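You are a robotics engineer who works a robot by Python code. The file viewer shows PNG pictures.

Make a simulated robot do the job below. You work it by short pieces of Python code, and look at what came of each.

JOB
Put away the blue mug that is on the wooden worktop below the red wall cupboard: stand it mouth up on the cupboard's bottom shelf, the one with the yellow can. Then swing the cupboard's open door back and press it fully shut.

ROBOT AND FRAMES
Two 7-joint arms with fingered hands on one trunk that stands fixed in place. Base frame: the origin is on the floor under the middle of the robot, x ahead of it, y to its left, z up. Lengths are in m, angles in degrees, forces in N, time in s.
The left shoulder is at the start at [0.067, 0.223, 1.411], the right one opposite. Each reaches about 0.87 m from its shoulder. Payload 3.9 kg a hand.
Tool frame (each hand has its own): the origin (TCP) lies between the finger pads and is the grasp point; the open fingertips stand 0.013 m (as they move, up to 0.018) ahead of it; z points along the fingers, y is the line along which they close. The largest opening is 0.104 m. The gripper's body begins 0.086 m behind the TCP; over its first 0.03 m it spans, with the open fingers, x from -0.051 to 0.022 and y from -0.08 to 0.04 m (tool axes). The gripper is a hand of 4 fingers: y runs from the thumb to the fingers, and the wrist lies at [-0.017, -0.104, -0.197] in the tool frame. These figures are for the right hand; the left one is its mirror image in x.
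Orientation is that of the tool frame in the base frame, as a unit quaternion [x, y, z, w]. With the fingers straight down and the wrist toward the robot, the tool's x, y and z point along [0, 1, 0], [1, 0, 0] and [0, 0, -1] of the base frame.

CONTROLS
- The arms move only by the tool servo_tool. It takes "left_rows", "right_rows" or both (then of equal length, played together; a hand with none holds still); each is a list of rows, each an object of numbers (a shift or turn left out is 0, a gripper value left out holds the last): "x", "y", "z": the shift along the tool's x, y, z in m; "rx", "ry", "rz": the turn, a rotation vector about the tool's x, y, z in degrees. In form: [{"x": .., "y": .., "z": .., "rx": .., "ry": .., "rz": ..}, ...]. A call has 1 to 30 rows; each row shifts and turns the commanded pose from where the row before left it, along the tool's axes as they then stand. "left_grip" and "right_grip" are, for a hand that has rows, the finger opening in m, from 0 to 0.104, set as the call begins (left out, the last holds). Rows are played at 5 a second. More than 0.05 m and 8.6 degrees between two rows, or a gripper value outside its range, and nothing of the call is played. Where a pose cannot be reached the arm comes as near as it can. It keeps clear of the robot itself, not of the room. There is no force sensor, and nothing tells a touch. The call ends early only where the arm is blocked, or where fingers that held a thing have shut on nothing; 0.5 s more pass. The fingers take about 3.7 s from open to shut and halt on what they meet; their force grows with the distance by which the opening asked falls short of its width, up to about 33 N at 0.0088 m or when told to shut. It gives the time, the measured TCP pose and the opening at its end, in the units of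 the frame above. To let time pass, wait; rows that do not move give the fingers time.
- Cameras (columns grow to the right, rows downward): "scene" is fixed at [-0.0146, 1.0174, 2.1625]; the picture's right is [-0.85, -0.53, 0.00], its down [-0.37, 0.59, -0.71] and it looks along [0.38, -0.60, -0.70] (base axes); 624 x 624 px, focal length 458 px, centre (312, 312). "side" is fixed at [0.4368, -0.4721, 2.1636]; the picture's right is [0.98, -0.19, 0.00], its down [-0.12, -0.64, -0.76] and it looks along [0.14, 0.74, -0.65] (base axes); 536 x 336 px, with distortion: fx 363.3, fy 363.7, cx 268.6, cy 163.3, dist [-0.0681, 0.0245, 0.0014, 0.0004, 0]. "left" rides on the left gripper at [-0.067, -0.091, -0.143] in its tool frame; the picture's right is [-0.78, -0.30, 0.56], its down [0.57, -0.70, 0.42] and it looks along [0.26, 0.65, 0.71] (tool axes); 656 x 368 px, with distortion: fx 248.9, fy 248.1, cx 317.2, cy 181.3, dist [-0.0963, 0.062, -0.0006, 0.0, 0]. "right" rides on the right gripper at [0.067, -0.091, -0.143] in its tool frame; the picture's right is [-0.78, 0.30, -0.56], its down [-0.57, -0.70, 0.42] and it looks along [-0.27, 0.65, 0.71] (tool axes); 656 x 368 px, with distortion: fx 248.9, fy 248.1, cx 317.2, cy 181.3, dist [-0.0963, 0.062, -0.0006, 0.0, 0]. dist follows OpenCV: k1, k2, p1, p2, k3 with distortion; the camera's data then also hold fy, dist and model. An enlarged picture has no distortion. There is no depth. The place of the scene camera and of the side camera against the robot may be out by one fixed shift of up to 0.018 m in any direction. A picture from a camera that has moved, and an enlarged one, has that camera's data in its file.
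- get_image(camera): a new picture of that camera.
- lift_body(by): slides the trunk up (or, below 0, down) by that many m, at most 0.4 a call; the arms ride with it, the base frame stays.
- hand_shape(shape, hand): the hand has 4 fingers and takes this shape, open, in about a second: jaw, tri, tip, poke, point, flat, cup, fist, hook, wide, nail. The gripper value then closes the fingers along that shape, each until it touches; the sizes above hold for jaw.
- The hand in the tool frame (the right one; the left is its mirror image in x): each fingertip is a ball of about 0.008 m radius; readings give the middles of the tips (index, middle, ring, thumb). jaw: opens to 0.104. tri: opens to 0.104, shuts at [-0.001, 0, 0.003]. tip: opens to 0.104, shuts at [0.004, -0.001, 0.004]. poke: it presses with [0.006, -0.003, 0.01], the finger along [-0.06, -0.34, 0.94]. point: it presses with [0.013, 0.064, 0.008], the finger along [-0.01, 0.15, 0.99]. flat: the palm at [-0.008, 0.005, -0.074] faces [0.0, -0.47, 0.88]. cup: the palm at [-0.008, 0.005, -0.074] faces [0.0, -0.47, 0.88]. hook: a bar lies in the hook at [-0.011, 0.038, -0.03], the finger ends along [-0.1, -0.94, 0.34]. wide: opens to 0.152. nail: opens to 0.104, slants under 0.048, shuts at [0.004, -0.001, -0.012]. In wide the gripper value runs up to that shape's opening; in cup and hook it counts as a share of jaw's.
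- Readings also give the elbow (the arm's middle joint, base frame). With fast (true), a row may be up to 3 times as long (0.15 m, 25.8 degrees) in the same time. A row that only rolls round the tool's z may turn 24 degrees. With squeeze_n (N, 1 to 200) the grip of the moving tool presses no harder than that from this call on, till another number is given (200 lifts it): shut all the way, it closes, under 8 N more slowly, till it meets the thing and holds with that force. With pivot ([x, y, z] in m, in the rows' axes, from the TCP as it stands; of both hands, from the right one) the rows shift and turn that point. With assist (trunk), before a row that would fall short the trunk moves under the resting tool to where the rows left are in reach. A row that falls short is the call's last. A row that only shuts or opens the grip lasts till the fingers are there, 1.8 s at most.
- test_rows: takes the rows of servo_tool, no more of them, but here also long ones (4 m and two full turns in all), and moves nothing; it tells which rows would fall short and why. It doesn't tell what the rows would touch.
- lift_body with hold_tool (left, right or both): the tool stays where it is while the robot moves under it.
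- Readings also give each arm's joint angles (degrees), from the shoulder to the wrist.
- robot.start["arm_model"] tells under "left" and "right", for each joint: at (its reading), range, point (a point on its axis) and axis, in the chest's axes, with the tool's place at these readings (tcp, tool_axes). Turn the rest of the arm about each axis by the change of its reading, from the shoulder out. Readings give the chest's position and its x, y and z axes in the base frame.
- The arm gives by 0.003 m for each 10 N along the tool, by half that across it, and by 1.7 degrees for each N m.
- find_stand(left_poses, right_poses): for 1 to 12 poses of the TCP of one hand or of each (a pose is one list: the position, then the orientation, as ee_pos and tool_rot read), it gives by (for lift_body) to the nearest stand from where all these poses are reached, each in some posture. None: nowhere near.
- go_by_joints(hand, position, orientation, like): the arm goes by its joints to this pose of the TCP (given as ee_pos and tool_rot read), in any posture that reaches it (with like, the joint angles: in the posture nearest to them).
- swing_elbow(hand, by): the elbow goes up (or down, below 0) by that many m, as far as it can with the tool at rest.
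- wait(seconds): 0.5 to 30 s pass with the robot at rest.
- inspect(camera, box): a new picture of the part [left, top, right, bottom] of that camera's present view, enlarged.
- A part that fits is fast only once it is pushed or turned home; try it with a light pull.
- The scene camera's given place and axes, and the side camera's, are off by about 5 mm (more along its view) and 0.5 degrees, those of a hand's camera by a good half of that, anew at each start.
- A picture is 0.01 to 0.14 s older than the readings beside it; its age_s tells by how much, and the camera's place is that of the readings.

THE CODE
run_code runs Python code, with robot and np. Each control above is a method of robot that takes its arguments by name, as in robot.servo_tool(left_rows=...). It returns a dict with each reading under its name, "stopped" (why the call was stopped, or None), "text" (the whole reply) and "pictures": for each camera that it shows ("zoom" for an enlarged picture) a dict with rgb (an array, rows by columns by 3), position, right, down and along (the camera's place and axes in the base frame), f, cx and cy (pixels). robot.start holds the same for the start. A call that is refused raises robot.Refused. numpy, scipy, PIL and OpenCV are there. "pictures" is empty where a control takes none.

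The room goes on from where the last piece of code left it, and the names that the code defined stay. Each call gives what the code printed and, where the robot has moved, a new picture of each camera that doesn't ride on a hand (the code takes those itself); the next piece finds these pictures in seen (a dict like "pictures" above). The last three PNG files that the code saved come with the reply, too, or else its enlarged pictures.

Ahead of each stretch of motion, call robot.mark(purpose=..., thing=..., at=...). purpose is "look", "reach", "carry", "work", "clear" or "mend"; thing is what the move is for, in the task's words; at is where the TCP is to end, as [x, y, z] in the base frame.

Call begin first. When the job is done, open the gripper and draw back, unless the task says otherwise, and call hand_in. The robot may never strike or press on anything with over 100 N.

Request:
begin()

```text
The code runs in /workdir/runs/start0.
clock: 0.0
left_ee_pos: [0.4312, 0.4626, 1.7186]
left_tool_rot: [0.707, 0.708, 0.0, 0.0]
left_gripper_width: 0.1038
left_shape: jaw
left_fingertips: [[-0.0125, 0.0586, 0.004], [0.0111, 0.0602, 0.0046], [0.0349, 0.0602, 0.0001], [-0.0002, -0.0598, 0.0012]]
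left_joint angles: [-8.7, 143.0, 42.5, 47.7, 127.7, -101.7, -1.9]
left_elbow: [0.1165, 0.3839, 1.6502]
right_ee_pos: [0.4375, 0.037, 1.7465]
right_tool_rot: [0.707, 0.707, 0.001, -0.001]
right_gripper_width: 0.1037
right_shape: jaw
right_fingertips: [[0.0117, 0.0594, 0.0035], [-0.0107, 0.0597, 0.0042], [-0.0348, 0.0591, 0.001], [-0.0001, -0.0595, 0.0]]
right_joint angles: [143.0, 36.3, -62.2, 62.6, 98.4, -114.8, 62.1]
right_elbow: [0.2418, -0.2089, 1.6902]
trunk travel left (down, up): [-0.864, 0.076]
chest position: [-0.0005, 0.0001, 1.4117]
chest axes: [[1.0, 0.0004, -0.0002], [-0.0004, 1.0, -0.0001], [0.0002, 0.0001, 1.0]]
at 0 s; pictures: scene, side
```

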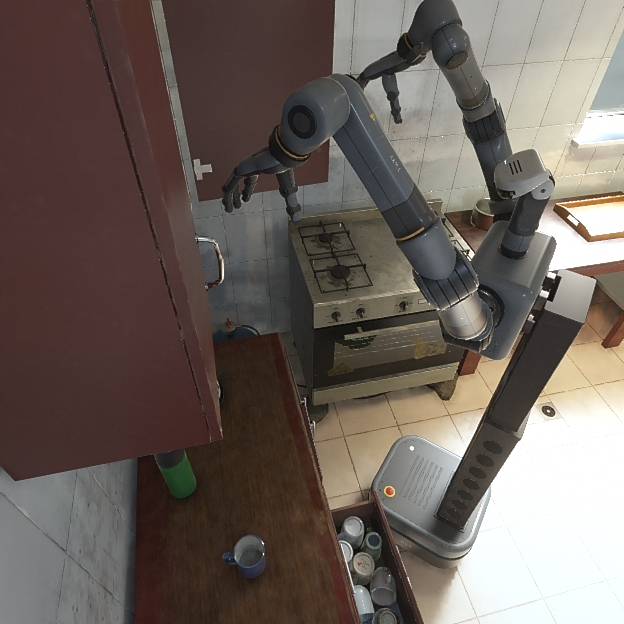

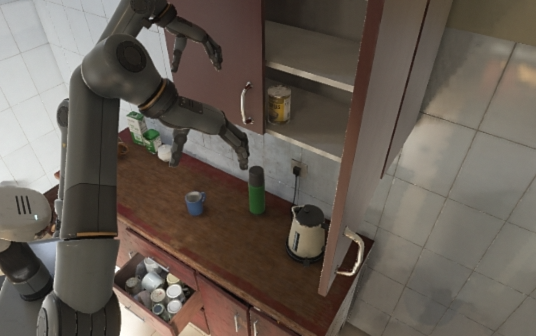

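```python
import numpy as np, cv2, json
from PIL import Image
print(robot.start.keys())
print(json.dumps(robot.start["arm_model"], default=lambda o: o.tolist()))
P={}
for c in ['scene','side','left','right']:
    r=robot.get_image(camera=c)
    p=r['pictures'][c]; P[c]=p
    print(c,{k:v for k,v in p.items() if k!='rgb'})
Image.fromarray(P['left']['rgb']).resize((1312,736)).save('l.png')
Image.fromarray(P['right']['rgb']).resize((1312,736)).save('r.png')
Image.fromarray(P['side']['rgb']).resize((1608,1008),Image.BICUBIC).save('s.png')
```

```text
dict_keys(['stopped', 'text', 'clock', 'left_ee_pos', 'left_tool_rot', 'left_gripper_width', 'left_shape', 'left_fingertips', 'left_joint angles', 'left_elbow', 'right_ee_pos', 'right_tool_rot', 'right_gripper_width', 'right_shape', 'right_fingertips', 'right_joint angles', 'right_elbow', 'trunk travel left (down, up)', 'chest position', 'chest axes', 'pictures', 'arm_model'])
{"left": {"at": [-8.7, 143.01, 42.48, 47.68, 127.73, -101.66, -1.9], "range": [[-66.0, 170.0], [-23.0, 147.0], [-147.0, 147.0], [2.0, 144.0], [-164.0, 164.0], [-115.0, 115.0], [-172.0, 172.0]], "point": [[0.0698, 0.1533, 0.0001], [0.0667, 0.2228, 0.0003], [0.0744, 0.2751, 0.0691], [0.1164, 0.3823, 0.2382], [0.1741, 0.4093, 0.3317], [0.3253, 0.4786, 0.5044], [0.3584, 0.4786, 0.4605]], "axis": [[0.0, -0.9553, -0.2957], [0.9885, 0.0447, -0.1444], [-0.0884, -0.6036, -0.7924], [0.5772, 0.6173, -0.5346], [-0.6597, -0.0333, -0.7508], [0.0274, -0.9994, 0.0202], [-0.6022, -0.0003, 0.7983]], "slides": [false, false, false, false, false, false, false], "tcp": [0.4298, 0.4618, 0.3079], "tool_axes": [[-0.0009, 1.0, -0.0002], [1.0, 0.0009, 0.0005], [0.0005, -0.0002, -1.0]]}, "right": {"at": [142.96, 36.28, -62.25, 62.56, 98.37, -114.76, 62.13], "range": [[-66.0, 170.0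], [-23.0, 147.0], [-147.0, 147.0], [2.0, 144.0], [-164.0, 164.0], [-115.0, 115.0], [-172.0, 172.0]], "point": [[0.0698, -0.1537, 0.0001], [0.0822, -0.2123, 0.0353], [0.1315, -0.2201, 0.1062], [0.2408, -0.21, 0.2789], [0.2681, -0.1379, 0.3617], [0.3317, 0.0191, 0.5314], [0.3648, 0.0191, 0.4875]], "axis": [[0.0, -0.9554, 0.2954], [0.7983, -0.1779, -0.5753], [0.5691, -0.0897, 0.8174], [-0.7982, -0.2989, 0.5229], [0.087, 0.8019, 0.5911], [0.7058, -0.4684, 0.5315], [0.6019, 0.001, -0.7985]], "slides": [false, false, false, false, false, false, false], "tcp": [0.4362, 0.0361, 0.3349], "tool_axes": [[0.0002, 1.0, 0.0014], [1.0, -0.0002, 0.0002], [0.0002, 0.0014, -1.0]]}}
scene {'position': array([-0.0146,  1.0174,  2.1625]), 'right': array([-0.8462, -0.5329,  0.    ]), 'down': array([-0.3736,  0.5933, -0.713 ]), 'along': array([ 0.38  , -0.6033, -0.7011]), 'f': 457.9, 'cx': 312.0, 'cy': 312.0, 'age_s': 0.039}
side {'position': array([ 0.4368, -0.4721,  2.1636]), 'right': array([ 0.9826, -0.1856,  0.    ]), 'down': array([-0.1213, -0.6422, -0.7569]), 'along': array([ 0.1405,  0.7437, -0.6536]), 'f': 363.3, 'cx': 268.6, 'cy': 163.3, 'fy': 363.7, 'dist': array([-0.0681,  0.0245,  0.0014,  0.0004,  0.    ]), 'model': 'radial', 'age_s': 0.02}
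left {'position': array([0.3383, 0.3949, 1.8625]), 'right': array([-0.2945, -0.7768, -0.5566]), 'down': array([-0.7021,  0.571 , -0.4255]), 'along': array([ 0.6484,  0.2655, -0.7135]), 'f': 248.9, 'cx': 317.2, 'cy': 181.3, 'fy': 248.1, 'dist': array([-0.0963,  0.062 , -0.0006,  0.    ,  0.    ]), 'model': 'radial', 'age_s': 0.021}
right {'position': array([0.3468, 0.1021, 1.889 ]), 'right': array([ 0.2962, -0.7767,  0.5558]), 'down': array([-0.7012, -0.572 , -0.4256]), 'along': array([ 0.6485, -0.2637, -0.7141]), 'f': 248.9, 'cx': 317.2, 'cy': 181.3, 'fy': 248.1, 'dist': array([-0.0963,  0.062 , -0.0006,  0.    ,  0.    ]), 'model': 'radial', 'age_s': 0.039}
at 0 s; pictures: l.png, r.png, s.png
```

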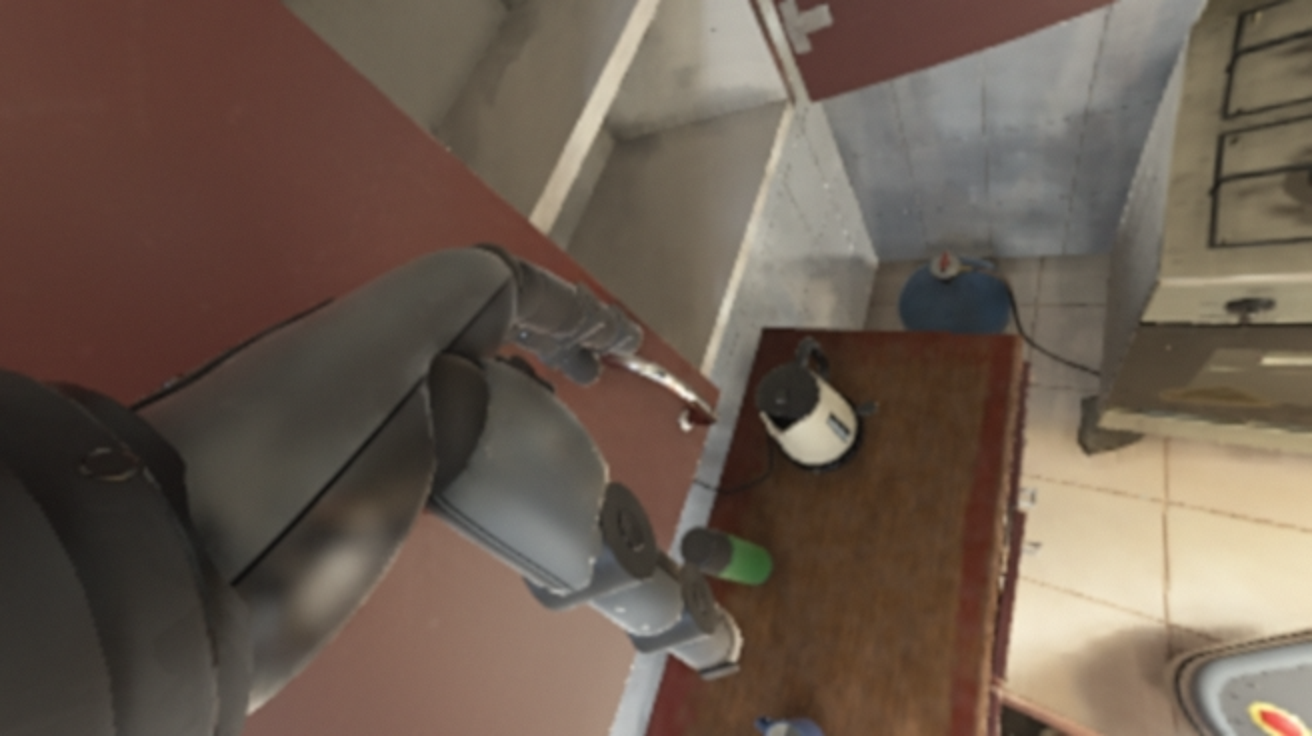

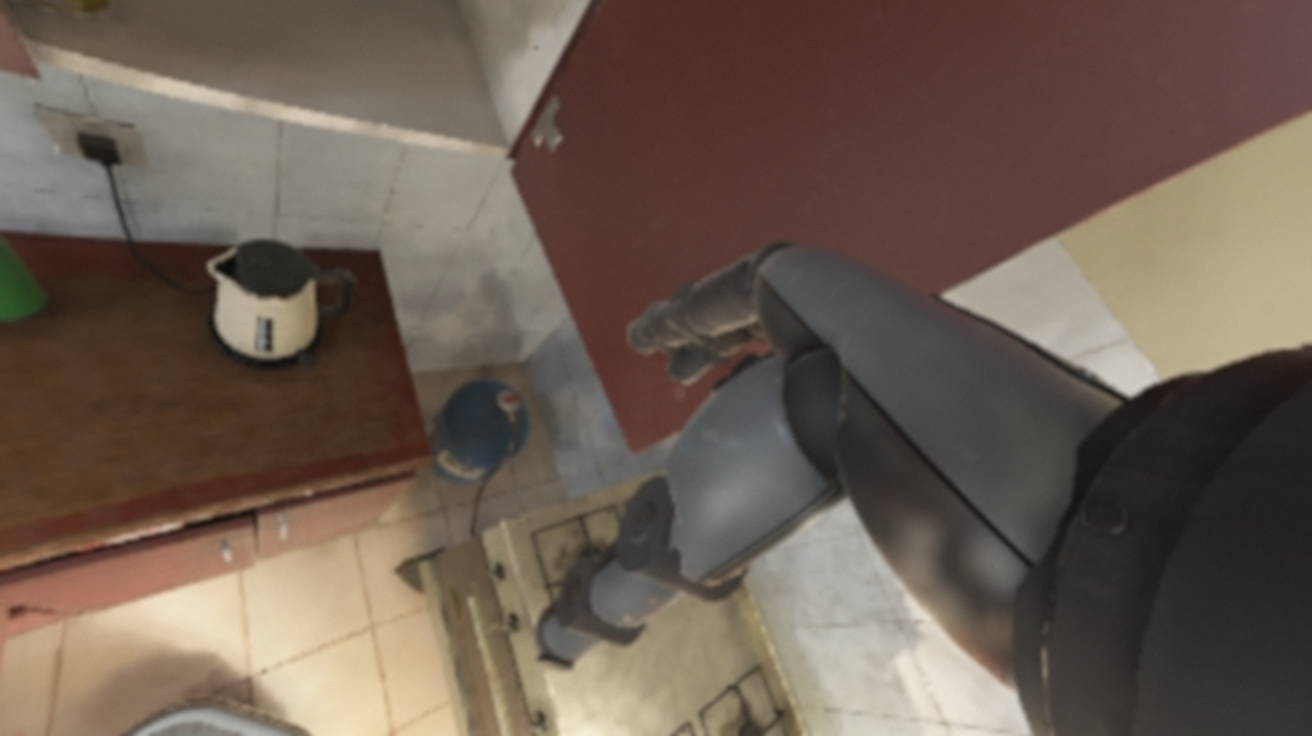

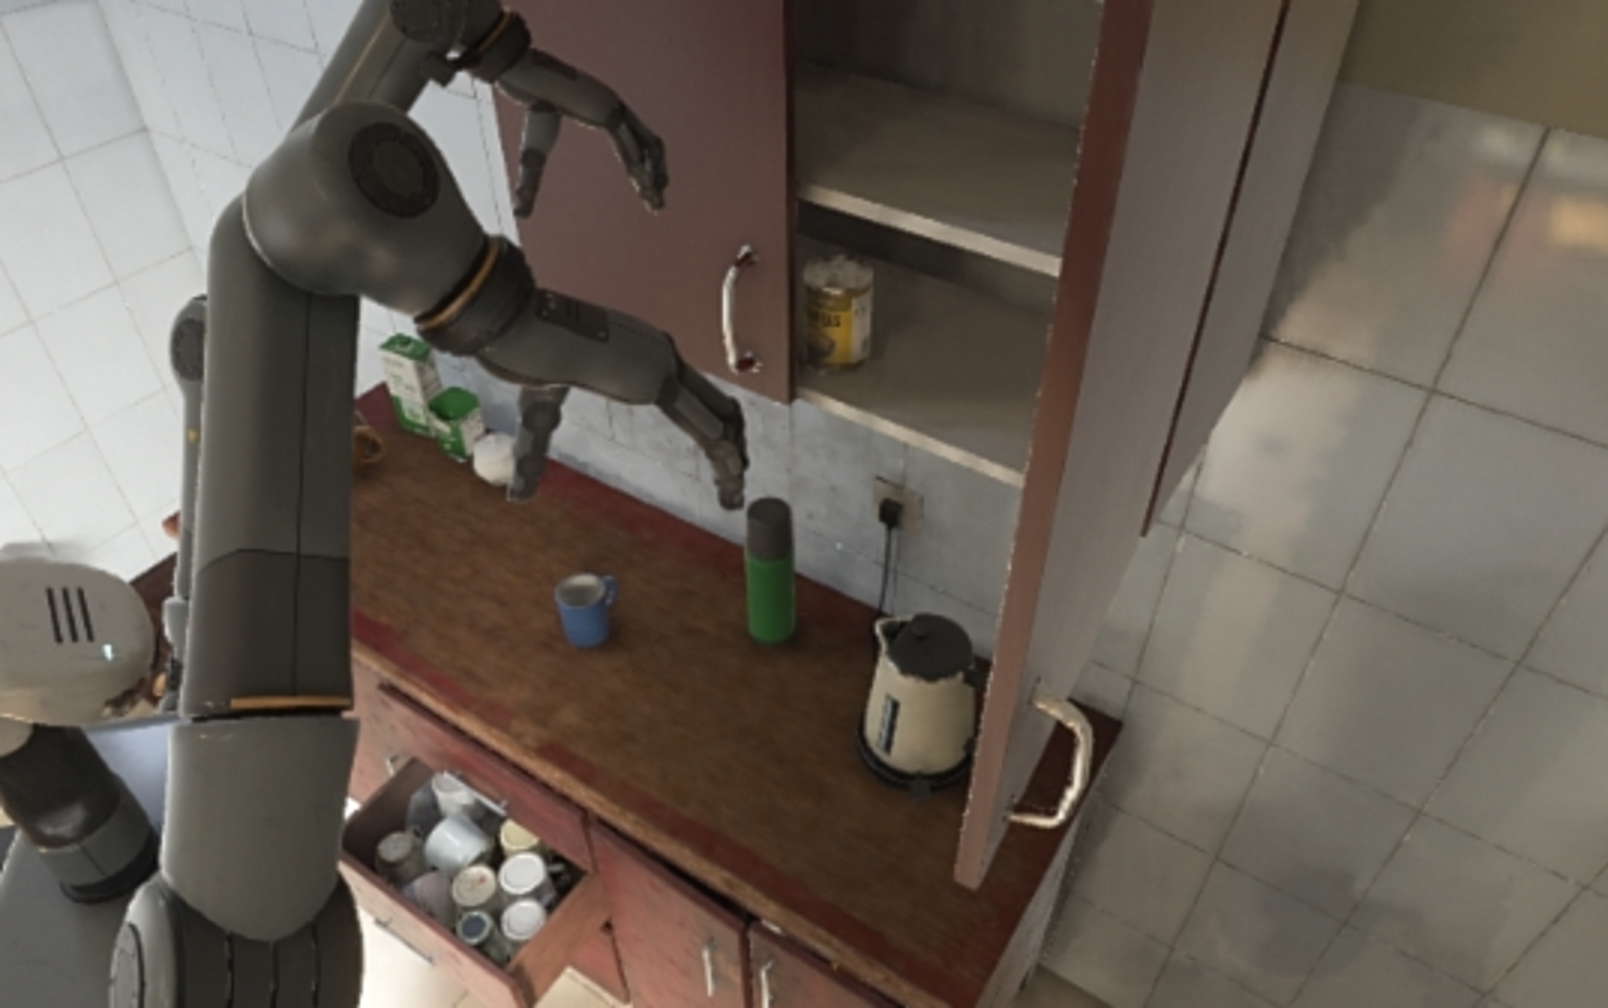

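```python
def ray(p,u,v):
    fx=p['f']; fy=p.get('fy',fx)
    if 'dist' in p and p['dist'] is not None:
        K=np.array([[fx,0,p['cx']],[0,fy,p['cy']],[0,0,1]])
        x,y=cv2.undistortPointsIter(np.array([[[u,v]]],float),K,np.array(p['dist'],float),None,None,(cv2.TERM_CRITERIA_COUNT|cv2.TERM_CRITERIA_EPS,100,1e-9))[0,0]
    else:
        x=(u-p['cx'])/fx;y=(v-p['cy'])/fy
    d=x*np.array(p['right'])+y*np.array(p['down'])+np.array(p['along'])
    return np.array(p['position']),d/np.linalg.norm(d)
def proj(p,X):
    X=np.atleast_2d(X)-np.array(p['position'])
    c=np.stack([X@p['right'],X@p['down'],X@p['along']],1)
    x=c[:,0]/c[:,2];y=c[:,1]/c[:,2]
    if 'dist' in p and p['dist'] is not None:
        k1,k2,p1,p2,k3=p['dist'];r2=x*x+y*y;f=1+k1*r2+k2*r2**2+k3*r2**3
        x,y=x*f+2*p1*x*y+p2*(r2+2*x*x),y*f+p1*(r2+2*y*y)+2*p2*x*y
    return np.stack([x*p['f']+p['cx'],y*p.get('fy',p['f'])+p['cy']],1)
def tri(*rs):
    A=np.zeros((3,3));b=np.zeros(3)
    for o,d in rs:
        M=np.eye(3)-np.outer(d,d);A+=M;b+=M@o
    X=np.linalg.solve(A,b)
    return X.round(4),[round(float(np.linalg.norm(np.cross(X-o,d))),4) for o,d in rs]
def atz(r,z):
    o,d=r;return o+d*(z-o[2])/d[2]
def zoom(c,box,name):
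    r=robot.inspect(camera=c,box=box);p=r['pictures']['zoom']
    Image.fromarray(p['rgb']).save(name+'.png');print(name,p['rgb'].shape,{k:v for k,v in p.items() if k!='rgb'})
    return p
Z1=zoom('scene',[195,505,295,605],'z1')
Z2=zoom('side',[165,175,225,235],'z2')
Image.fromarray(P['scene']['rgb']).resize((1248,1248),Image.BICUBIC).save('sc.png')
```

```text
z1 (624, 624, 3) {'position': array([-0.0146,  1.0174,  2.1625]), 'right': array([-0.8462, -0.5329,  0.    ]), 'down': array([-0.3736,  0.5933, -0.713 ]), 'along': array([ 0.38  , -0.6033, -0.7011]), 'f': 2857.6, 'cx': 730.1, 'cy': -1204.3, 'age_s': 0.039}
z2 (332, 536, 3) {'position': array([ 0.4368, -0.4721,  2.1636]), 'right': array([ 0.9826, -0.1856,  0.    ]), 'down': array([-0.1213, -0.6422, -0.7569]), 'along': array([ 0.1405,  0.7437, -0.6536]), 'f': 1993.6, 'cx': 674.2, 'cy': -64.2, 'age_s': 0.02}
at 0 s; pictures: z1.png, z2.png, sc.png
```

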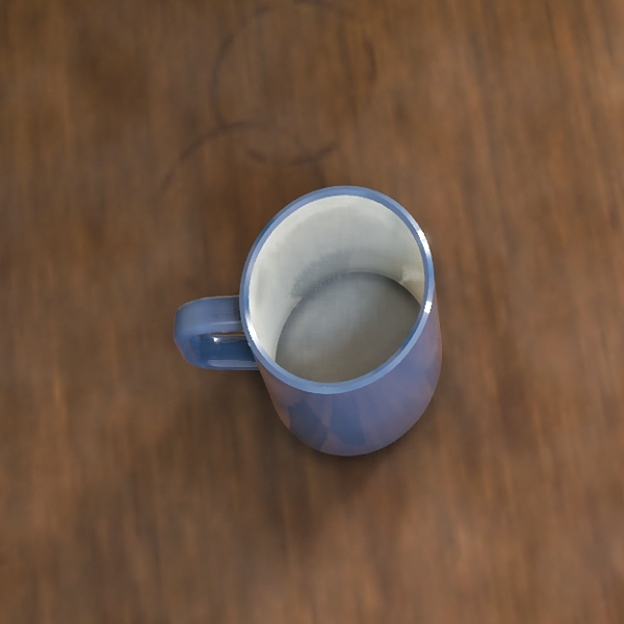

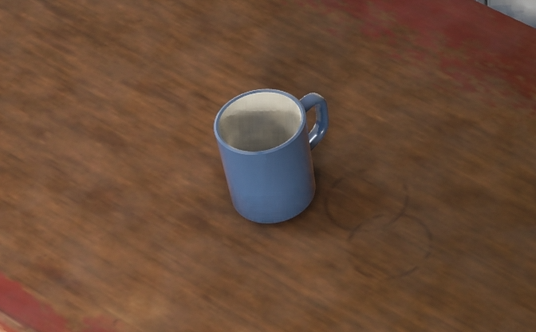

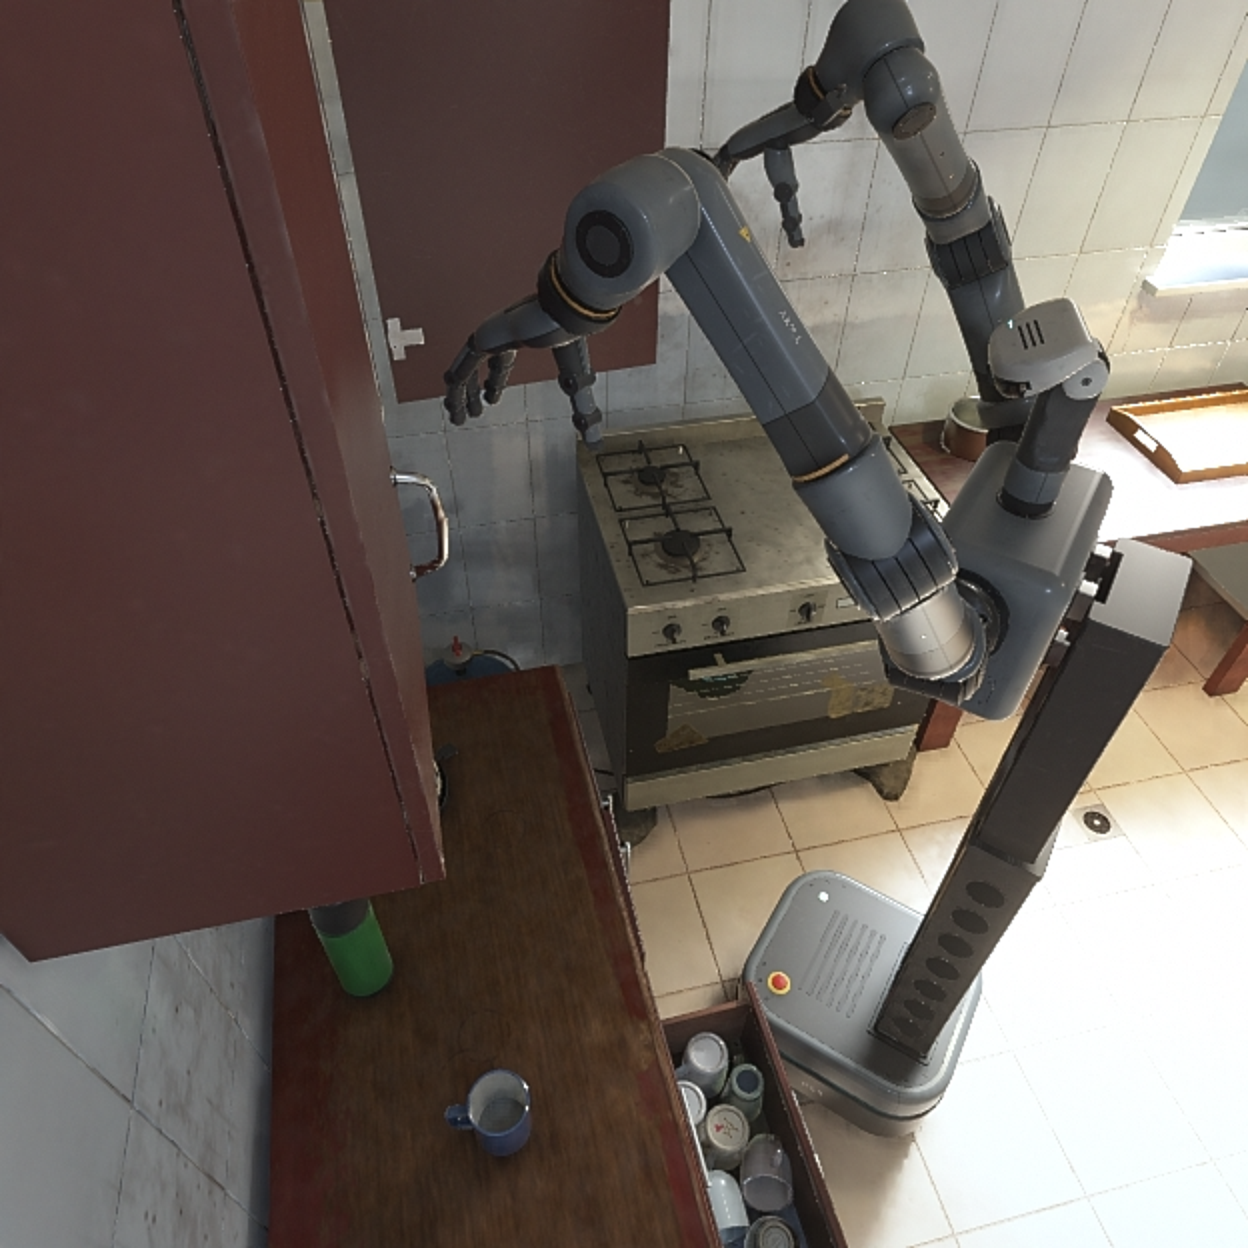

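```python
print('rim',tri(ray(Z1,337,289),ray(Z2,260,121)))
S,D,L,R=P['scene'],P['side'],P['left'],P['right']
def rS(u,v):return ray(S,(u+.5)/2-.5,(v+.5)/2-.5)
def rD(u,v):return ray(D,(u+.5)/3-.5,(v+.5)/3-.5)
def rL(u,v):return ray(L,(u+.5)/2-.5,(v+.5)/2-.5)
def rR(u,v):return ray(R,(u+.5)/2-.5,(v+.5)/2-.5)
print('door free bottom inner',tri(rS(655,362),rD(956,880),rR(634,453)))
print('door hinge bottom inner',tri(rS(398,402),rL(812,101),rR(512,172)))
print('left door bottom right corner',tri(rD(789,403),rL(720,392),rR(38,78)))
print('worktop front right corner',tri(rS(556,667),rL(1020,335),rR(430,455)))
print('worktop back right corner',tri(rD(1122,722),rL(763,328),rR(381,251)))
print('shelf right front',tri(rL(790,103),rR(508,150)))
print('thermos top',tri(rD(769,511),rL(700,548)))
print('rthumb',tri(rS(796,240),rD(521,490)))
print('lthumb',tri(rS(592,432),rD(523,208)))
Z3=zoom('side',[235,50,375,170],'z3')
Z4=zoom('side',[300,180,400,305],'z4')
Z5=zoom('left',[230,0,460,230],'z5')
```

```text
rim (array([0.3195, 0.7625, 0.9323]), [0.0111, 0.0111])
door free bottom inner (array([ 0.6239, -0.0966,  1.4612]), [0.0075, 0.0111, 0.0036])
door hinge bottom inner (array([0.8847, 0.2002, 1.4581]), [0.005, 0.0016, 0.0034])
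left door bottom right corner (array([0.6012, 0.4698, 1.4663]), [0.0063, 0.0038, 0.0063])
worktop front right corner (array([0.7457, 0.0523, 0.8467]), [0.0055, 0.0077, 0.0032])
worktop back right corner (array([1.0894, 0.4187, 0.8561]), [0.0085, 0.0066, 0.0056])
shelf right front (array([0.8974, 0.2206, 1.4664]), [0.0011, 0.0011])
thermos top (array([0.6048, 0.6914, 1.1146]), [0.0046, 0.0046])
rthumb (array([0.3679, 0.0363, 1.7481]), [0.007, 0.007])
lthumb (array([0.3609, 0.4593, 1.7269]), [0.0085, 0.0085])
z3 (332, 536, 3) {'position': array([ 0.4368, -0.4721,  2.1636]), 'right': array([ 0.9826, -0.1856,  0.    ]), 'down': array([-0.1213, -0.6422, -0.7569]), 'along': array([ 0.1405,  0.7437, -0.6536]), 'f': 993.3, 'cx': 167.0, 'cy': 313.5, 'age_s': 0.02}
z4 (332, 536, 3) {'position': array([ 0.4368, -0.4721,  2.1636]), 'right': array([ 0.9826, -0.1856,  0.    ]), 'down': array([-0.1213, -0.6422, -0.7569]), 'along': array([ 0.1405,  0.7437, -0.6536]), 'f': 948.6, 'cx': 52.5, 'cy': -43.7, 'age_s': 0.02}
z5 (373, 656, 3) {'position': array([0.3383, 0.3949, 1.8625]), 'right': array([-0.2945, -0.7768, -0.5566]), 'down': array([-0.7021,  0.571 , -0.4255]), 'along': array([ 0.6484,  0.2655, -0.7135]), 'f': 388.5, 'cx': 283.1, 'cy': 294.3, 'age_s': 0.021}
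at 0 s; pictures: z3.png, z4.png, z5.png
```

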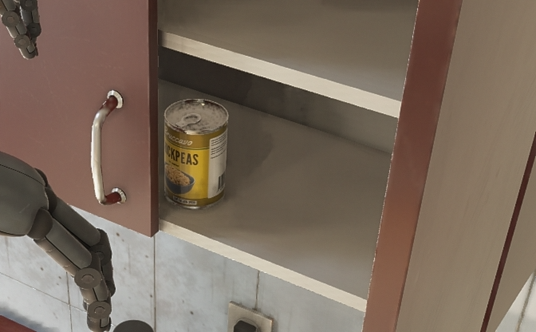

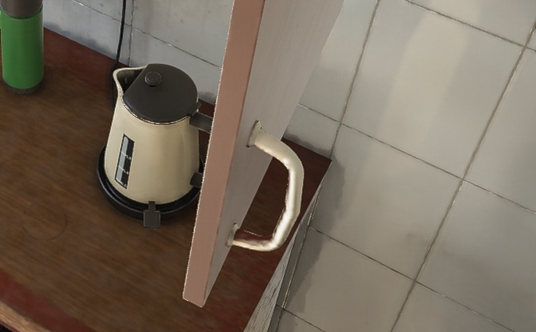

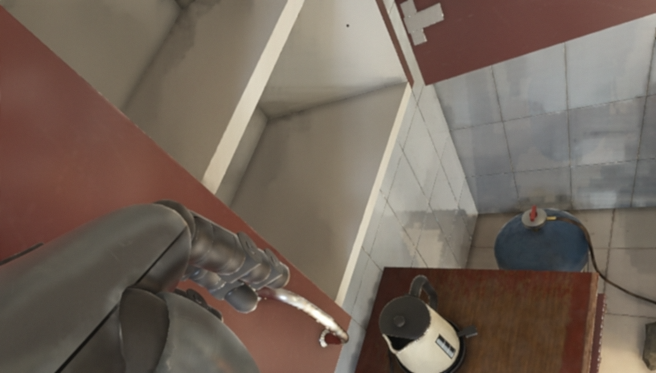

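```python
from scipy.spatial.transform import Rotation as Rot
def zq(c,u,v,w):
    W,H={'scene':(624,624),'side':(536,336),'left':(656,368),'right':(656,368)}[c]
    h=w*H/W
    l=min(max(u-w/2,0),W-w);t=min(max(v-h/2,0),H-h)
    return robot.inspect(camera=c,box=[int(l),int(t),int(l+w),int(t+h)])['pictures']['zoom']
def tile(c,X,sz=300,cam=None):
    p=(cam or P)[c];u,v=proj(p,X)[0]
    W=p['rgb'].shape[1]
    z=zq(c,u,v,W/6)
    a,b=proj(z,X)[0];a=int(a-sz/2);b=int(b-sz/2)
    q=dict(z);q['rgb']=np.array(Image.fromarray(z['rgb']).crop((a,b,a+sz,b+sz)));q['cx']=z['cx']-a;q['cy']=z['cy']-b;q['cam']=c
    return q
def montage(ts,name,nc=4):
    sz=ts[0]['rgb'].shape[0];nr=(len(ts)+nc-1)//nc
    M=np.zeros((nr*sz,nc*sz,3),np.uint8)
    for i,t in enumerate(ts):
        im=(255*(t['rgb']/255.)**0.75).astype(np.uint8).copy()
        cv2.putText(im,f"{i} {t['cam']}",(3,14),0,0.5,(255,255,0),1);cv2.rectangle(im,(0,0),(sz,sz),(0,0,0),1)
        M[i//nc*sz:(i//nc+1)*sz,i%nc*sz:(i%nc+1)*sz]=im
    Image.fromarray(M).save(name)
st=robot.start
def tips(st,h):
    return Rot.from_quat(st[h+'_tool_rot']).apply(st[h+'_fingertips'])+st[h+'_ee_pos']
tl,tr=tips(st,'left'),tips(st,'right')
print(tl,tr)
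A=[0.6239,-0.0966,1.4612];B=[0.8847,0.2002,1.4581];C=[0.6012,0.4698,1.4663];E=[0.7457,0.0523,0.8467];F=[1.0894,0.4187,0.8561]
K,_=tri(rD(921,627),rL(781,402),rR(268,257));print(K,_)
T1=[tile('scene',A),tile('side',A),tile('right',A),tile('scene',B),tile('left',B),tile('right',B),tile('side',C),tile('left',C),tile('right',C),tile('scene',E),tile('left',E),tile('right',E),tile('side',F),tile('left',F),tile('right',F),tile('side',E)]
montage(T1,'m1.png')
T2=[tile('side',K),tile('left',K),tile('right',K),tile('scene',tl[3]),tile('side',tl[3]),tile('scene',tr[3]),tile('side',tr[3]),tile('scene',tl[1]),tile('side',tl[1]),tile('side',tr[1]),tile('left',tl[3]),tile('left',tl[0]),tile('right',tr[3]),tile('right',tr[0]),tile('left',[0.3195,0.7625,0.9323])]
T2m=[]
for t in T2:
    q=dict(t);q['rgb']=t['rgb'].copy()
    for u,v in proj(t,np.vstack([tl,tr])):
        if abs(u)<1e4 and abs(v)<1e4: cv2.circle(q['rgb'],(int(round(u)),int(round(v))),2,(255,0,0),-1)
    T2m.append(q)
montage(T2m,'m2.png')
```

```text
[[0.48981761 0.45018284 1.7146    ]
 [0.49138425 0.47378508 1.714     ]
 [0.49135061 0.49758505 1.7185    ]
 [0.37140034 0.46231548 1.7174    ]] [[0.4969     0.04870985 1.74303311]
 [0.4972     0.02631192 1.74226975]
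 [0.4966     0.00220297 1.74540156]
 [0.378      0.0369     1.74649972]]
[0.775  0.4577 1.0857] [0.0087, 0.0081, 0.0153]
at 0 s; pictures: m1.png, m2.png
```

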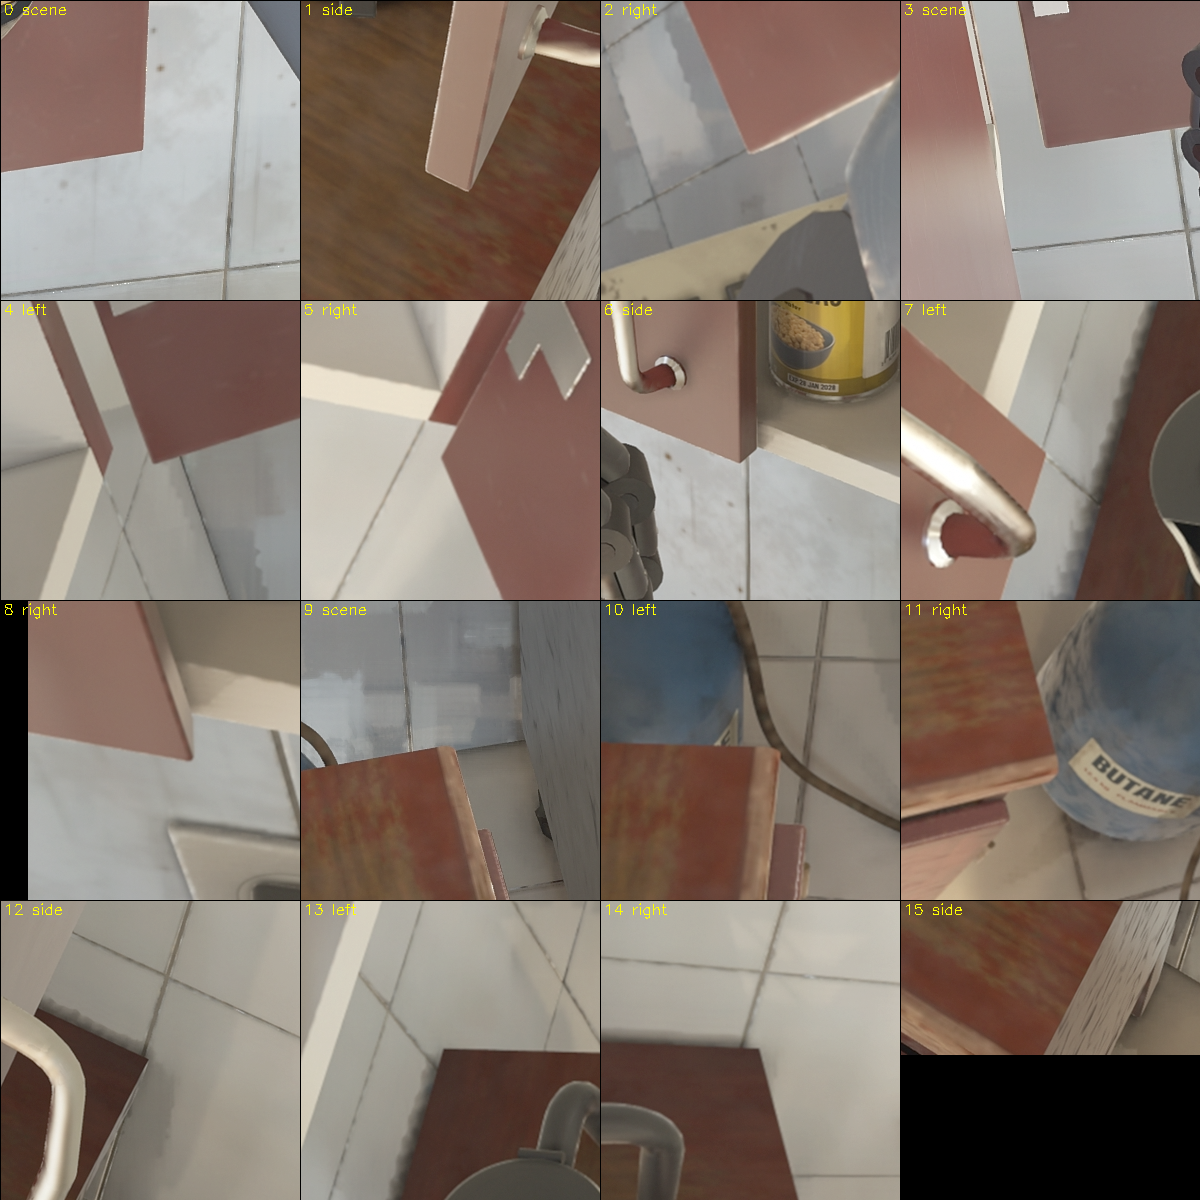

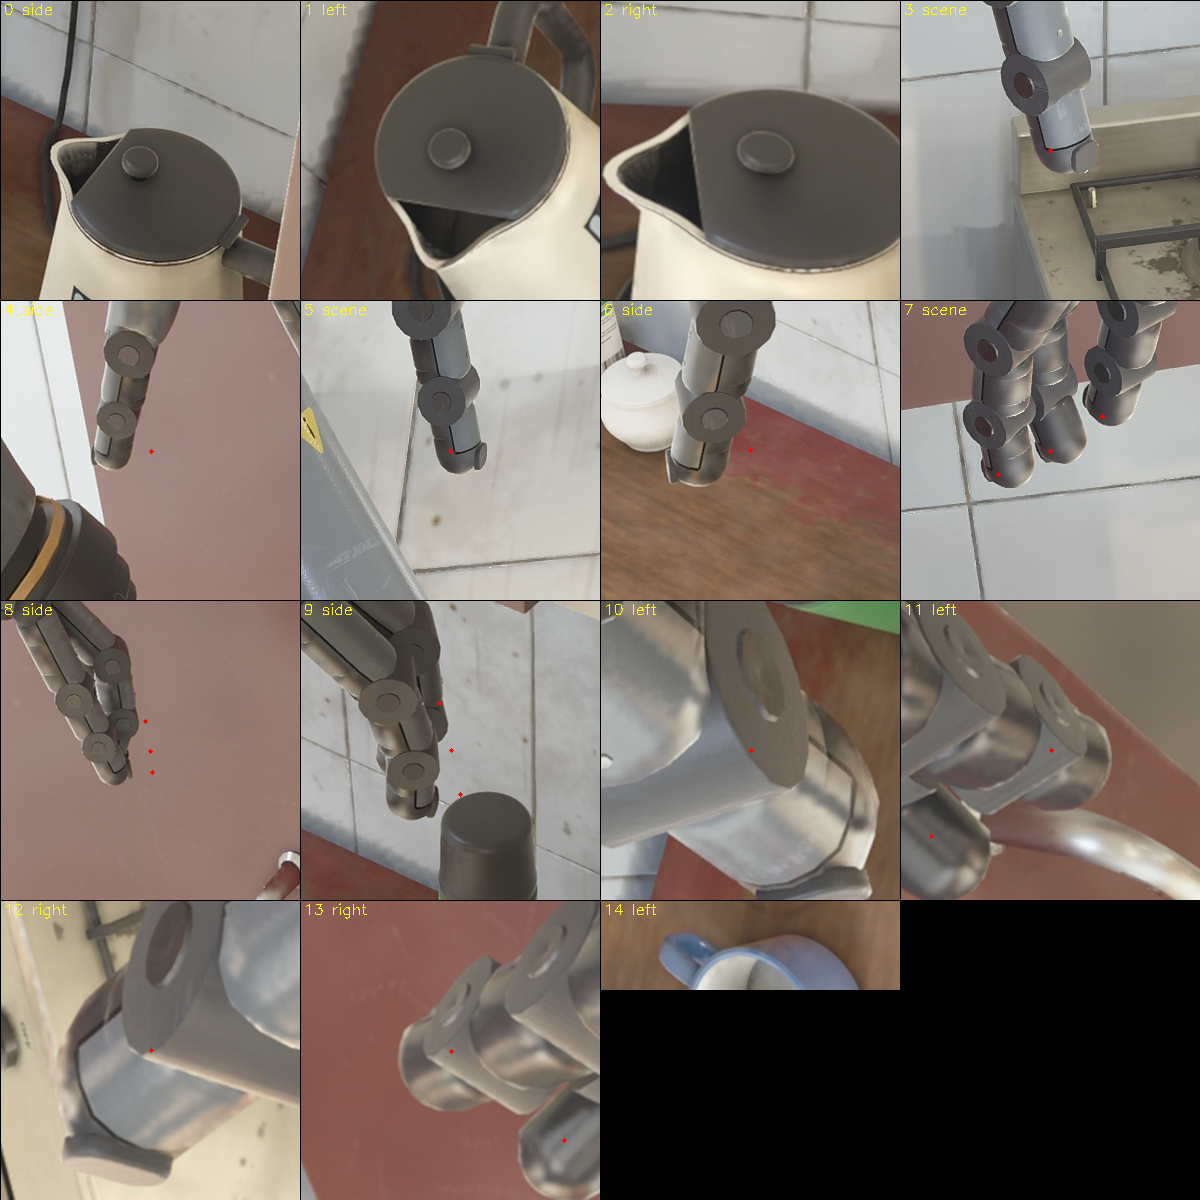

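```python
from scipy.optimize import least_squares
Z1['cam']='scene';Z2['cam']='side';Z3['cam']='side';Z4['cam']='side';Z5['cam']='left'
for c in P:P[c]['cam']=c
def o(T,u,v,sz=300,nc=4):
    i=int(v//sz)*nc+int(u//sz);return (T[i],u%sz,v%sz)
obs={'A':[o(T1,143,150),o(T1,426,171),o(T1,751,153)],
'B':[o(T1,1046,147),o(T1,154,463),o(T1,441,457)],
'C':[o(T1,740,463),o(T1,1046,456),o(T1,191,760)],
'F':[o(T1,148,1059),o(T1,443,1049),o(T1,760,1049)],
'K':[o(T2,140,160),o(T2,449,149),o(T2,766,151)],
'sh':[o(T1,104,481),o(T1,428,420)],
'rim':[(Z1,337,289),(Z2,260,121)]}
known=[(tl[3],o(T2,1061,150)),(tl[3],o(T2,113,455)),(tr[3],o(T2,458,455)),(tr[3],o(T2,696,463)),(tl[2],o(T2,1010,467)),(tl[1],o(T2,1062,442)),(tl[0],o(T2,1112,405)),(tl[0],o(T2,114,768)),(tr[2],o(T2,411,797))]
cams=['scene','side','left','right']
def corr(p,cp):
    q=dict(p);Rm=Rot.from_rotvec(cp[3:]);q['position']=np.array(p['position'])+cp[:3]
    for k in['right','down','along']:q[k]=Rm.apply(p[k])
    return q
def BA():
    names=list(obs)
    X0=np.array([tri(*[ray(*a) for a in obs[n]])[0] for n in names])
    def res(x):
        cp={c:x[6*i:6*i+6] for i,c in enumerate(cams)};X=x[24:].reshape(-1,3);r=[]
        for n,Xi in zip(names,X):
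            for p,u,v in obs[n]:
                r+=list((proj(corr(p,cp[p['cam']]),Xi)[0]-[u,v])/p['f']/0.001)
        for Xi,(p,u,v) in known:
            r+=list((proj(corr(p,cp[p['cam']]),Xi)[0]-[u,v])/p['f']/0.0025)
        for c in cams:
            s=(0.01,np.radians(.4)) if c in('scene','side') else (0.0025,np.radians(.25))
            r+=list(cp[c][:3]/s[0])+list(cp[c][3:]/s[1])
        return np.array(r)
    s=least_squares(res,np.r_[np.zeros(24),X0.ravel()])
    CP={c:s.x[6*i:6*i+6] for i,c in enumerate(cams)}
    for c in cams:print(c,CP[c][:3].round(4),np.degrees(CP[c][3:]).round(2))
    XX=dict(zip(names,s.x[24:].reshape(-1,3)))
    for n in XX:print(n,XX[n].round(4))
    print(s.fun.round(1))
    return CP,XX
np.set_printoptions(suppress=True,precision=4,linewidth=150)
CP,XX=BA()
def cc(p):return corr(p,CP[p['cam']])
def cr(p,u,v):return ray(cc(p),u,v)
Z6=zq('side',300,100,90);Z6['cam']='side';Image.fromarray(Z6['rgb']).resize((1072,664)).save('z6.png')
Z7=zq('right',130,60,270);Z7['cam']='right';Image.fromarray(Z7['rgb']).resize((Z7['rgb'].shape[1]*2,Z7['rgb'].shape[0]*2)).save('z7.png')
Z8=zq('left',330,65,230);Z8['cam']='left';Image.fromarray(Z8['rgb']).resize((Z8['rgb'].shape[1]*2,Z8['rgb'].shape[0]*2)).save('z8.png')
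print(Z6['rgb'].shape)
```

```text
scene [0.0077 0.004  0.0007] [-0.15  0.51 -0.12]
side [0.0119 0.0017 0.0005] [-0.12 -0.18 -0.22]
left [0.0033 0.0014 0.001 ] [ 0.09 -0.02 -0.09]
right [-0.0002 -0.0004  0.0005] [-0.07 -0.16  0.25]
A [ 0.6297 -0.1002  1.4556]
B [0.8834 0.2033 1.4558]
C [0.6139 0.4763 1.4529]
F [1.1167 0.4251 0.8319]
K [0.7892 0.4609 1.0705]
sh [0.9003 0.2189 1.453 ]
rim [0.3289 0.7638 0.9227]
[ 0.  -0.1 -0.   0.1 -0.  -0.1  0.5  0.4  0.2  0.4  0.5 -0.6 -0.4 -0.1 -0.4 -0.3 -0.1  0.3  0.4 -0.3  0.4  0.3  0.  -0.1  0.   0.2 -0.1 -0.3 -0.2
  0.1 -0.2 -0.2 -0.2  0.2 -0.1 -0.  -0.2  0.1  0.1 -0.6  0.1 -0.6 -0.1 -0.8  0.5 -1.1 -0.4 -0.  -0.4  0.2 -0.1  0.6  0.3  1.  -0.2  0.8  0.8  0.4
  0.1 -0.4  1.3 -0.3  1.2  0.2  0.1 -0.3 -0.5 -0.5  1.3  0.5  0.4  0.3 -0.1 -0.3 -0.1 -0.2  0.2 -0.3 -0.6  1. ]
(332, 536, 3)
at 0 s; pictures: z6.png, z7.png, z8.png
```

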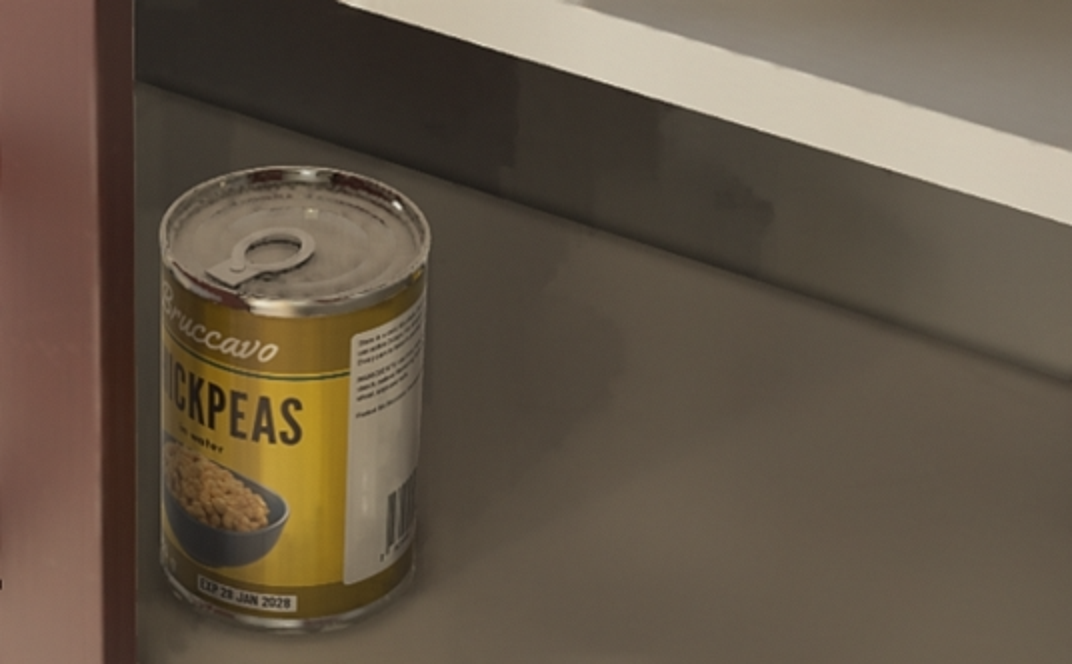

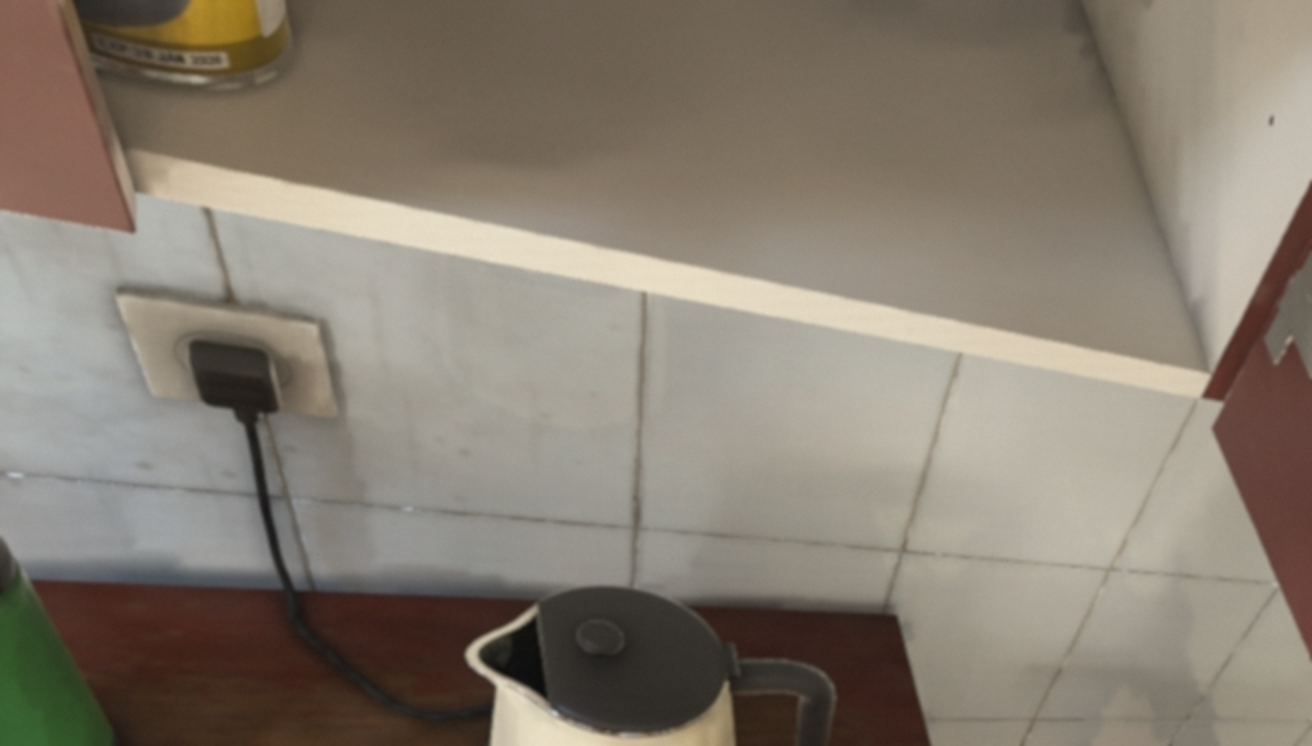

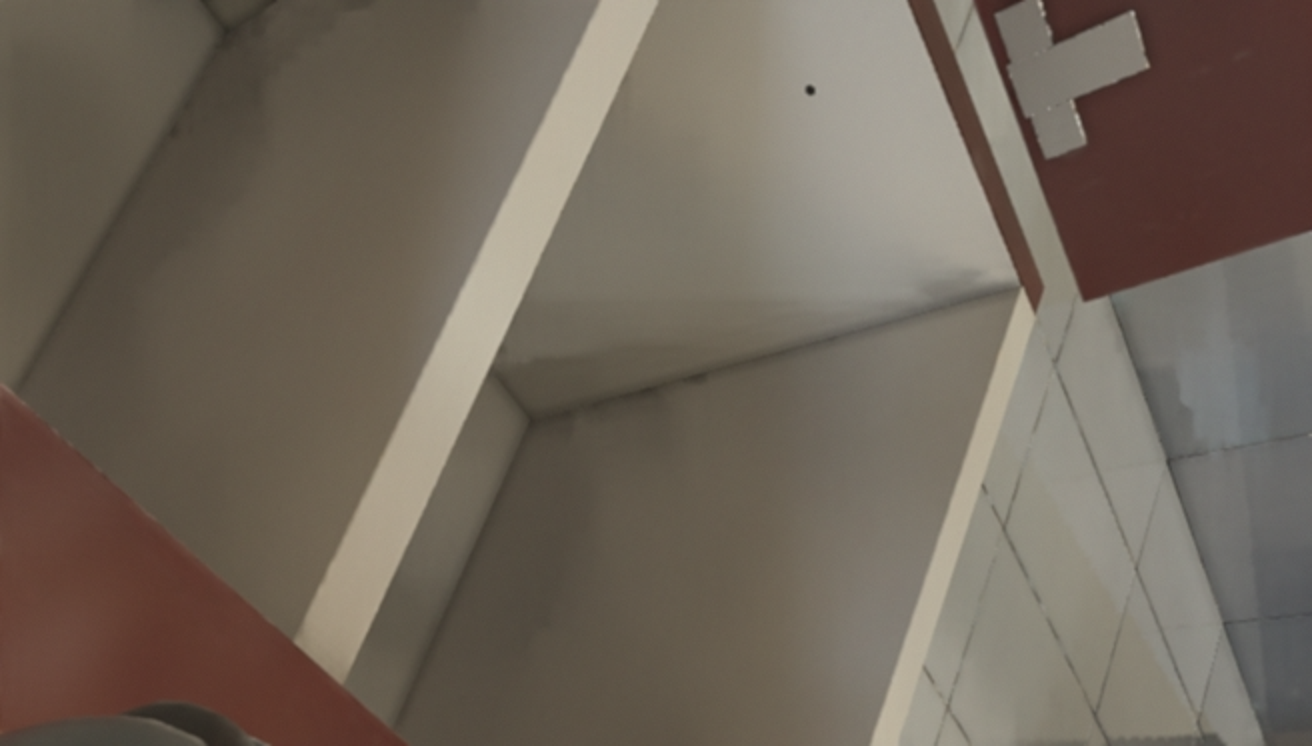

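```python
def h2(p,u,v):return cr(p,(u+.5)/2-.5,(v+.5)/2-.5)
c1=tri(h2(Z7,1210,374),h2(Z8,1021,288));print('shelf top right front',c1)
zs=c1[0][2]
e1=atz(h2(Z7,135,149),zs);print(e1)
for uv in[(160,220),(365,299)]:print('side front edge',atz(cr(Z3,*uv),zs))
print('left front edge',atz(h2(Z8,871,745),zs))
print('back corner',atz(h2(Z8,531,418),zs))
print('left door left corner',atz(cr(S,221.5,439),1.454))
print('cupboard back left',atz(cr(S,15,480),1.454))
print('can front bottom',atz(h2(Z6,288,635),zs),'centre',atz(h2(Z6,288,562),zs), atz(h2(Z7,210,88),zs))
def plane(r1,r2):
    n=np.cross(r1[1],r2[1]);return r1[0],n/np.linalg.norm(n)
def hit(r,pl):
    return r[0]+r[1]*((pl[0]-r[0])@pl[1])/(r[1]@pl[1])
pl=plane(cr(Z3,161,45),cr(Z3,398,117))
for uv in[(658,2),(346,680)]:print('upper shelf low edge',hit(h2(Z8,*uv),pl))
pl=plane(cr(Z3,161,32),cr(Z3,400,102))
for uv in[(599,2),(296,636)]:print('upper shelf top edge',hit(h2(Z8,*uv),pl))
zr=XX['rim'][2]
for Z,pts in[(Z1,[(240,305),(345,186),(435,275),(325,394),(272,220),(410,355)]),(Z2,[(214,126),(263,89),(306,116),(256,154)])]:
    Q=np.array([atz(cr(Z,*p),zr) for p in pts]);print(Q,np.linalg.norm(Q[:,:2]-XX['rim'][:2],axis=1))
print('handle',tri(cr(Z1,182,318),cr(Z2,320,97)))
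print('stain',tri(cr(Z1,250,123),cr(Z2,405,215)))
print('worktop front',atz(cr(S,278,334),.832),atz(cr(S,360,620),.832),atz(cr(D,119,213),.832),atz(cr(D,300,331),.832))
print('thermos',tri(cr(D,256,170),cr(L,350,274)),atz(cr(S,183,486),.832))
print('door outer free corner',atz(cr(*o(T1,468,191)),1.4556))
```

```text
shelf top right front (array([0.8993, 0.22  , 1.4709]), [0.0005, 0.0005])
[0.6294 0.4868 1.4709]
side front edge [0.6268 0.4844 1.4709]
side front edge [0.8185 0.2989 1.4709]
left front edge [0.7319 0.386  1.4709]
back corner [1.1096 0.425  1.4709]
left door left corner [0.3351 0.7566 1.454 ]
cupboard back left [0.5659 0.9891 1.454 ]
can front bottom [0.6717 0.4969 1.4709] centre [0.6796 0.5334 1.4709] [0.6675 0.5004 1.4709]
upper shelf low edge [0.8454 0.3053 1.6808]
upper shelf low edge [0.6617 0.4875 1.6802]
upper shelf top edge [1.1574 0.2738 1.5875]
upper shelf top edge [1.0766 0.6061 1.4854]
[[0.3581 0.7893 0.9227]
 [0.3503 0.7305 0.9227]
 [0.2985 0.7385 0.9227]
 [0.3092 0.7969 0.9227]
 [0.3675 0.7571 0.9227]
 [0.2893 0.7678 0.9227]] [0.0388 0.0396 0.0395 0.0386 0.0392 0.0398]
[[0.2903 0.7651 0.9227]
 [0.3331 0.8022 0.9227]
 [0.3683 0.7624 0.9227]
 [0.3245 0.7256 0.9227]] [0.0385 0.0387 0.0394 0.0385]
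handle (array([0.3804, 0.8022, 0.9039]), [0.0, 0.0])
stain (array([0.4355, 0.712 , 0.8321]), [0.0064, 0.0064])
worktop front [0.7459 0.0505 0.832 ] [0.0257 0.7245 0.832 ] [-0.043   0.8117  0.832 ] [0.6797 0.0918 0.832 ]
thermos (array([0.621 , 0.7031, 1.0975]), [0.0019, 0.0019]) [0.6307 0.7058 0.832 ]
door outer free corner [ 0.6425 -0.1106  1.4556]
at 0 s; pictures: none, as the robot has not moved
```

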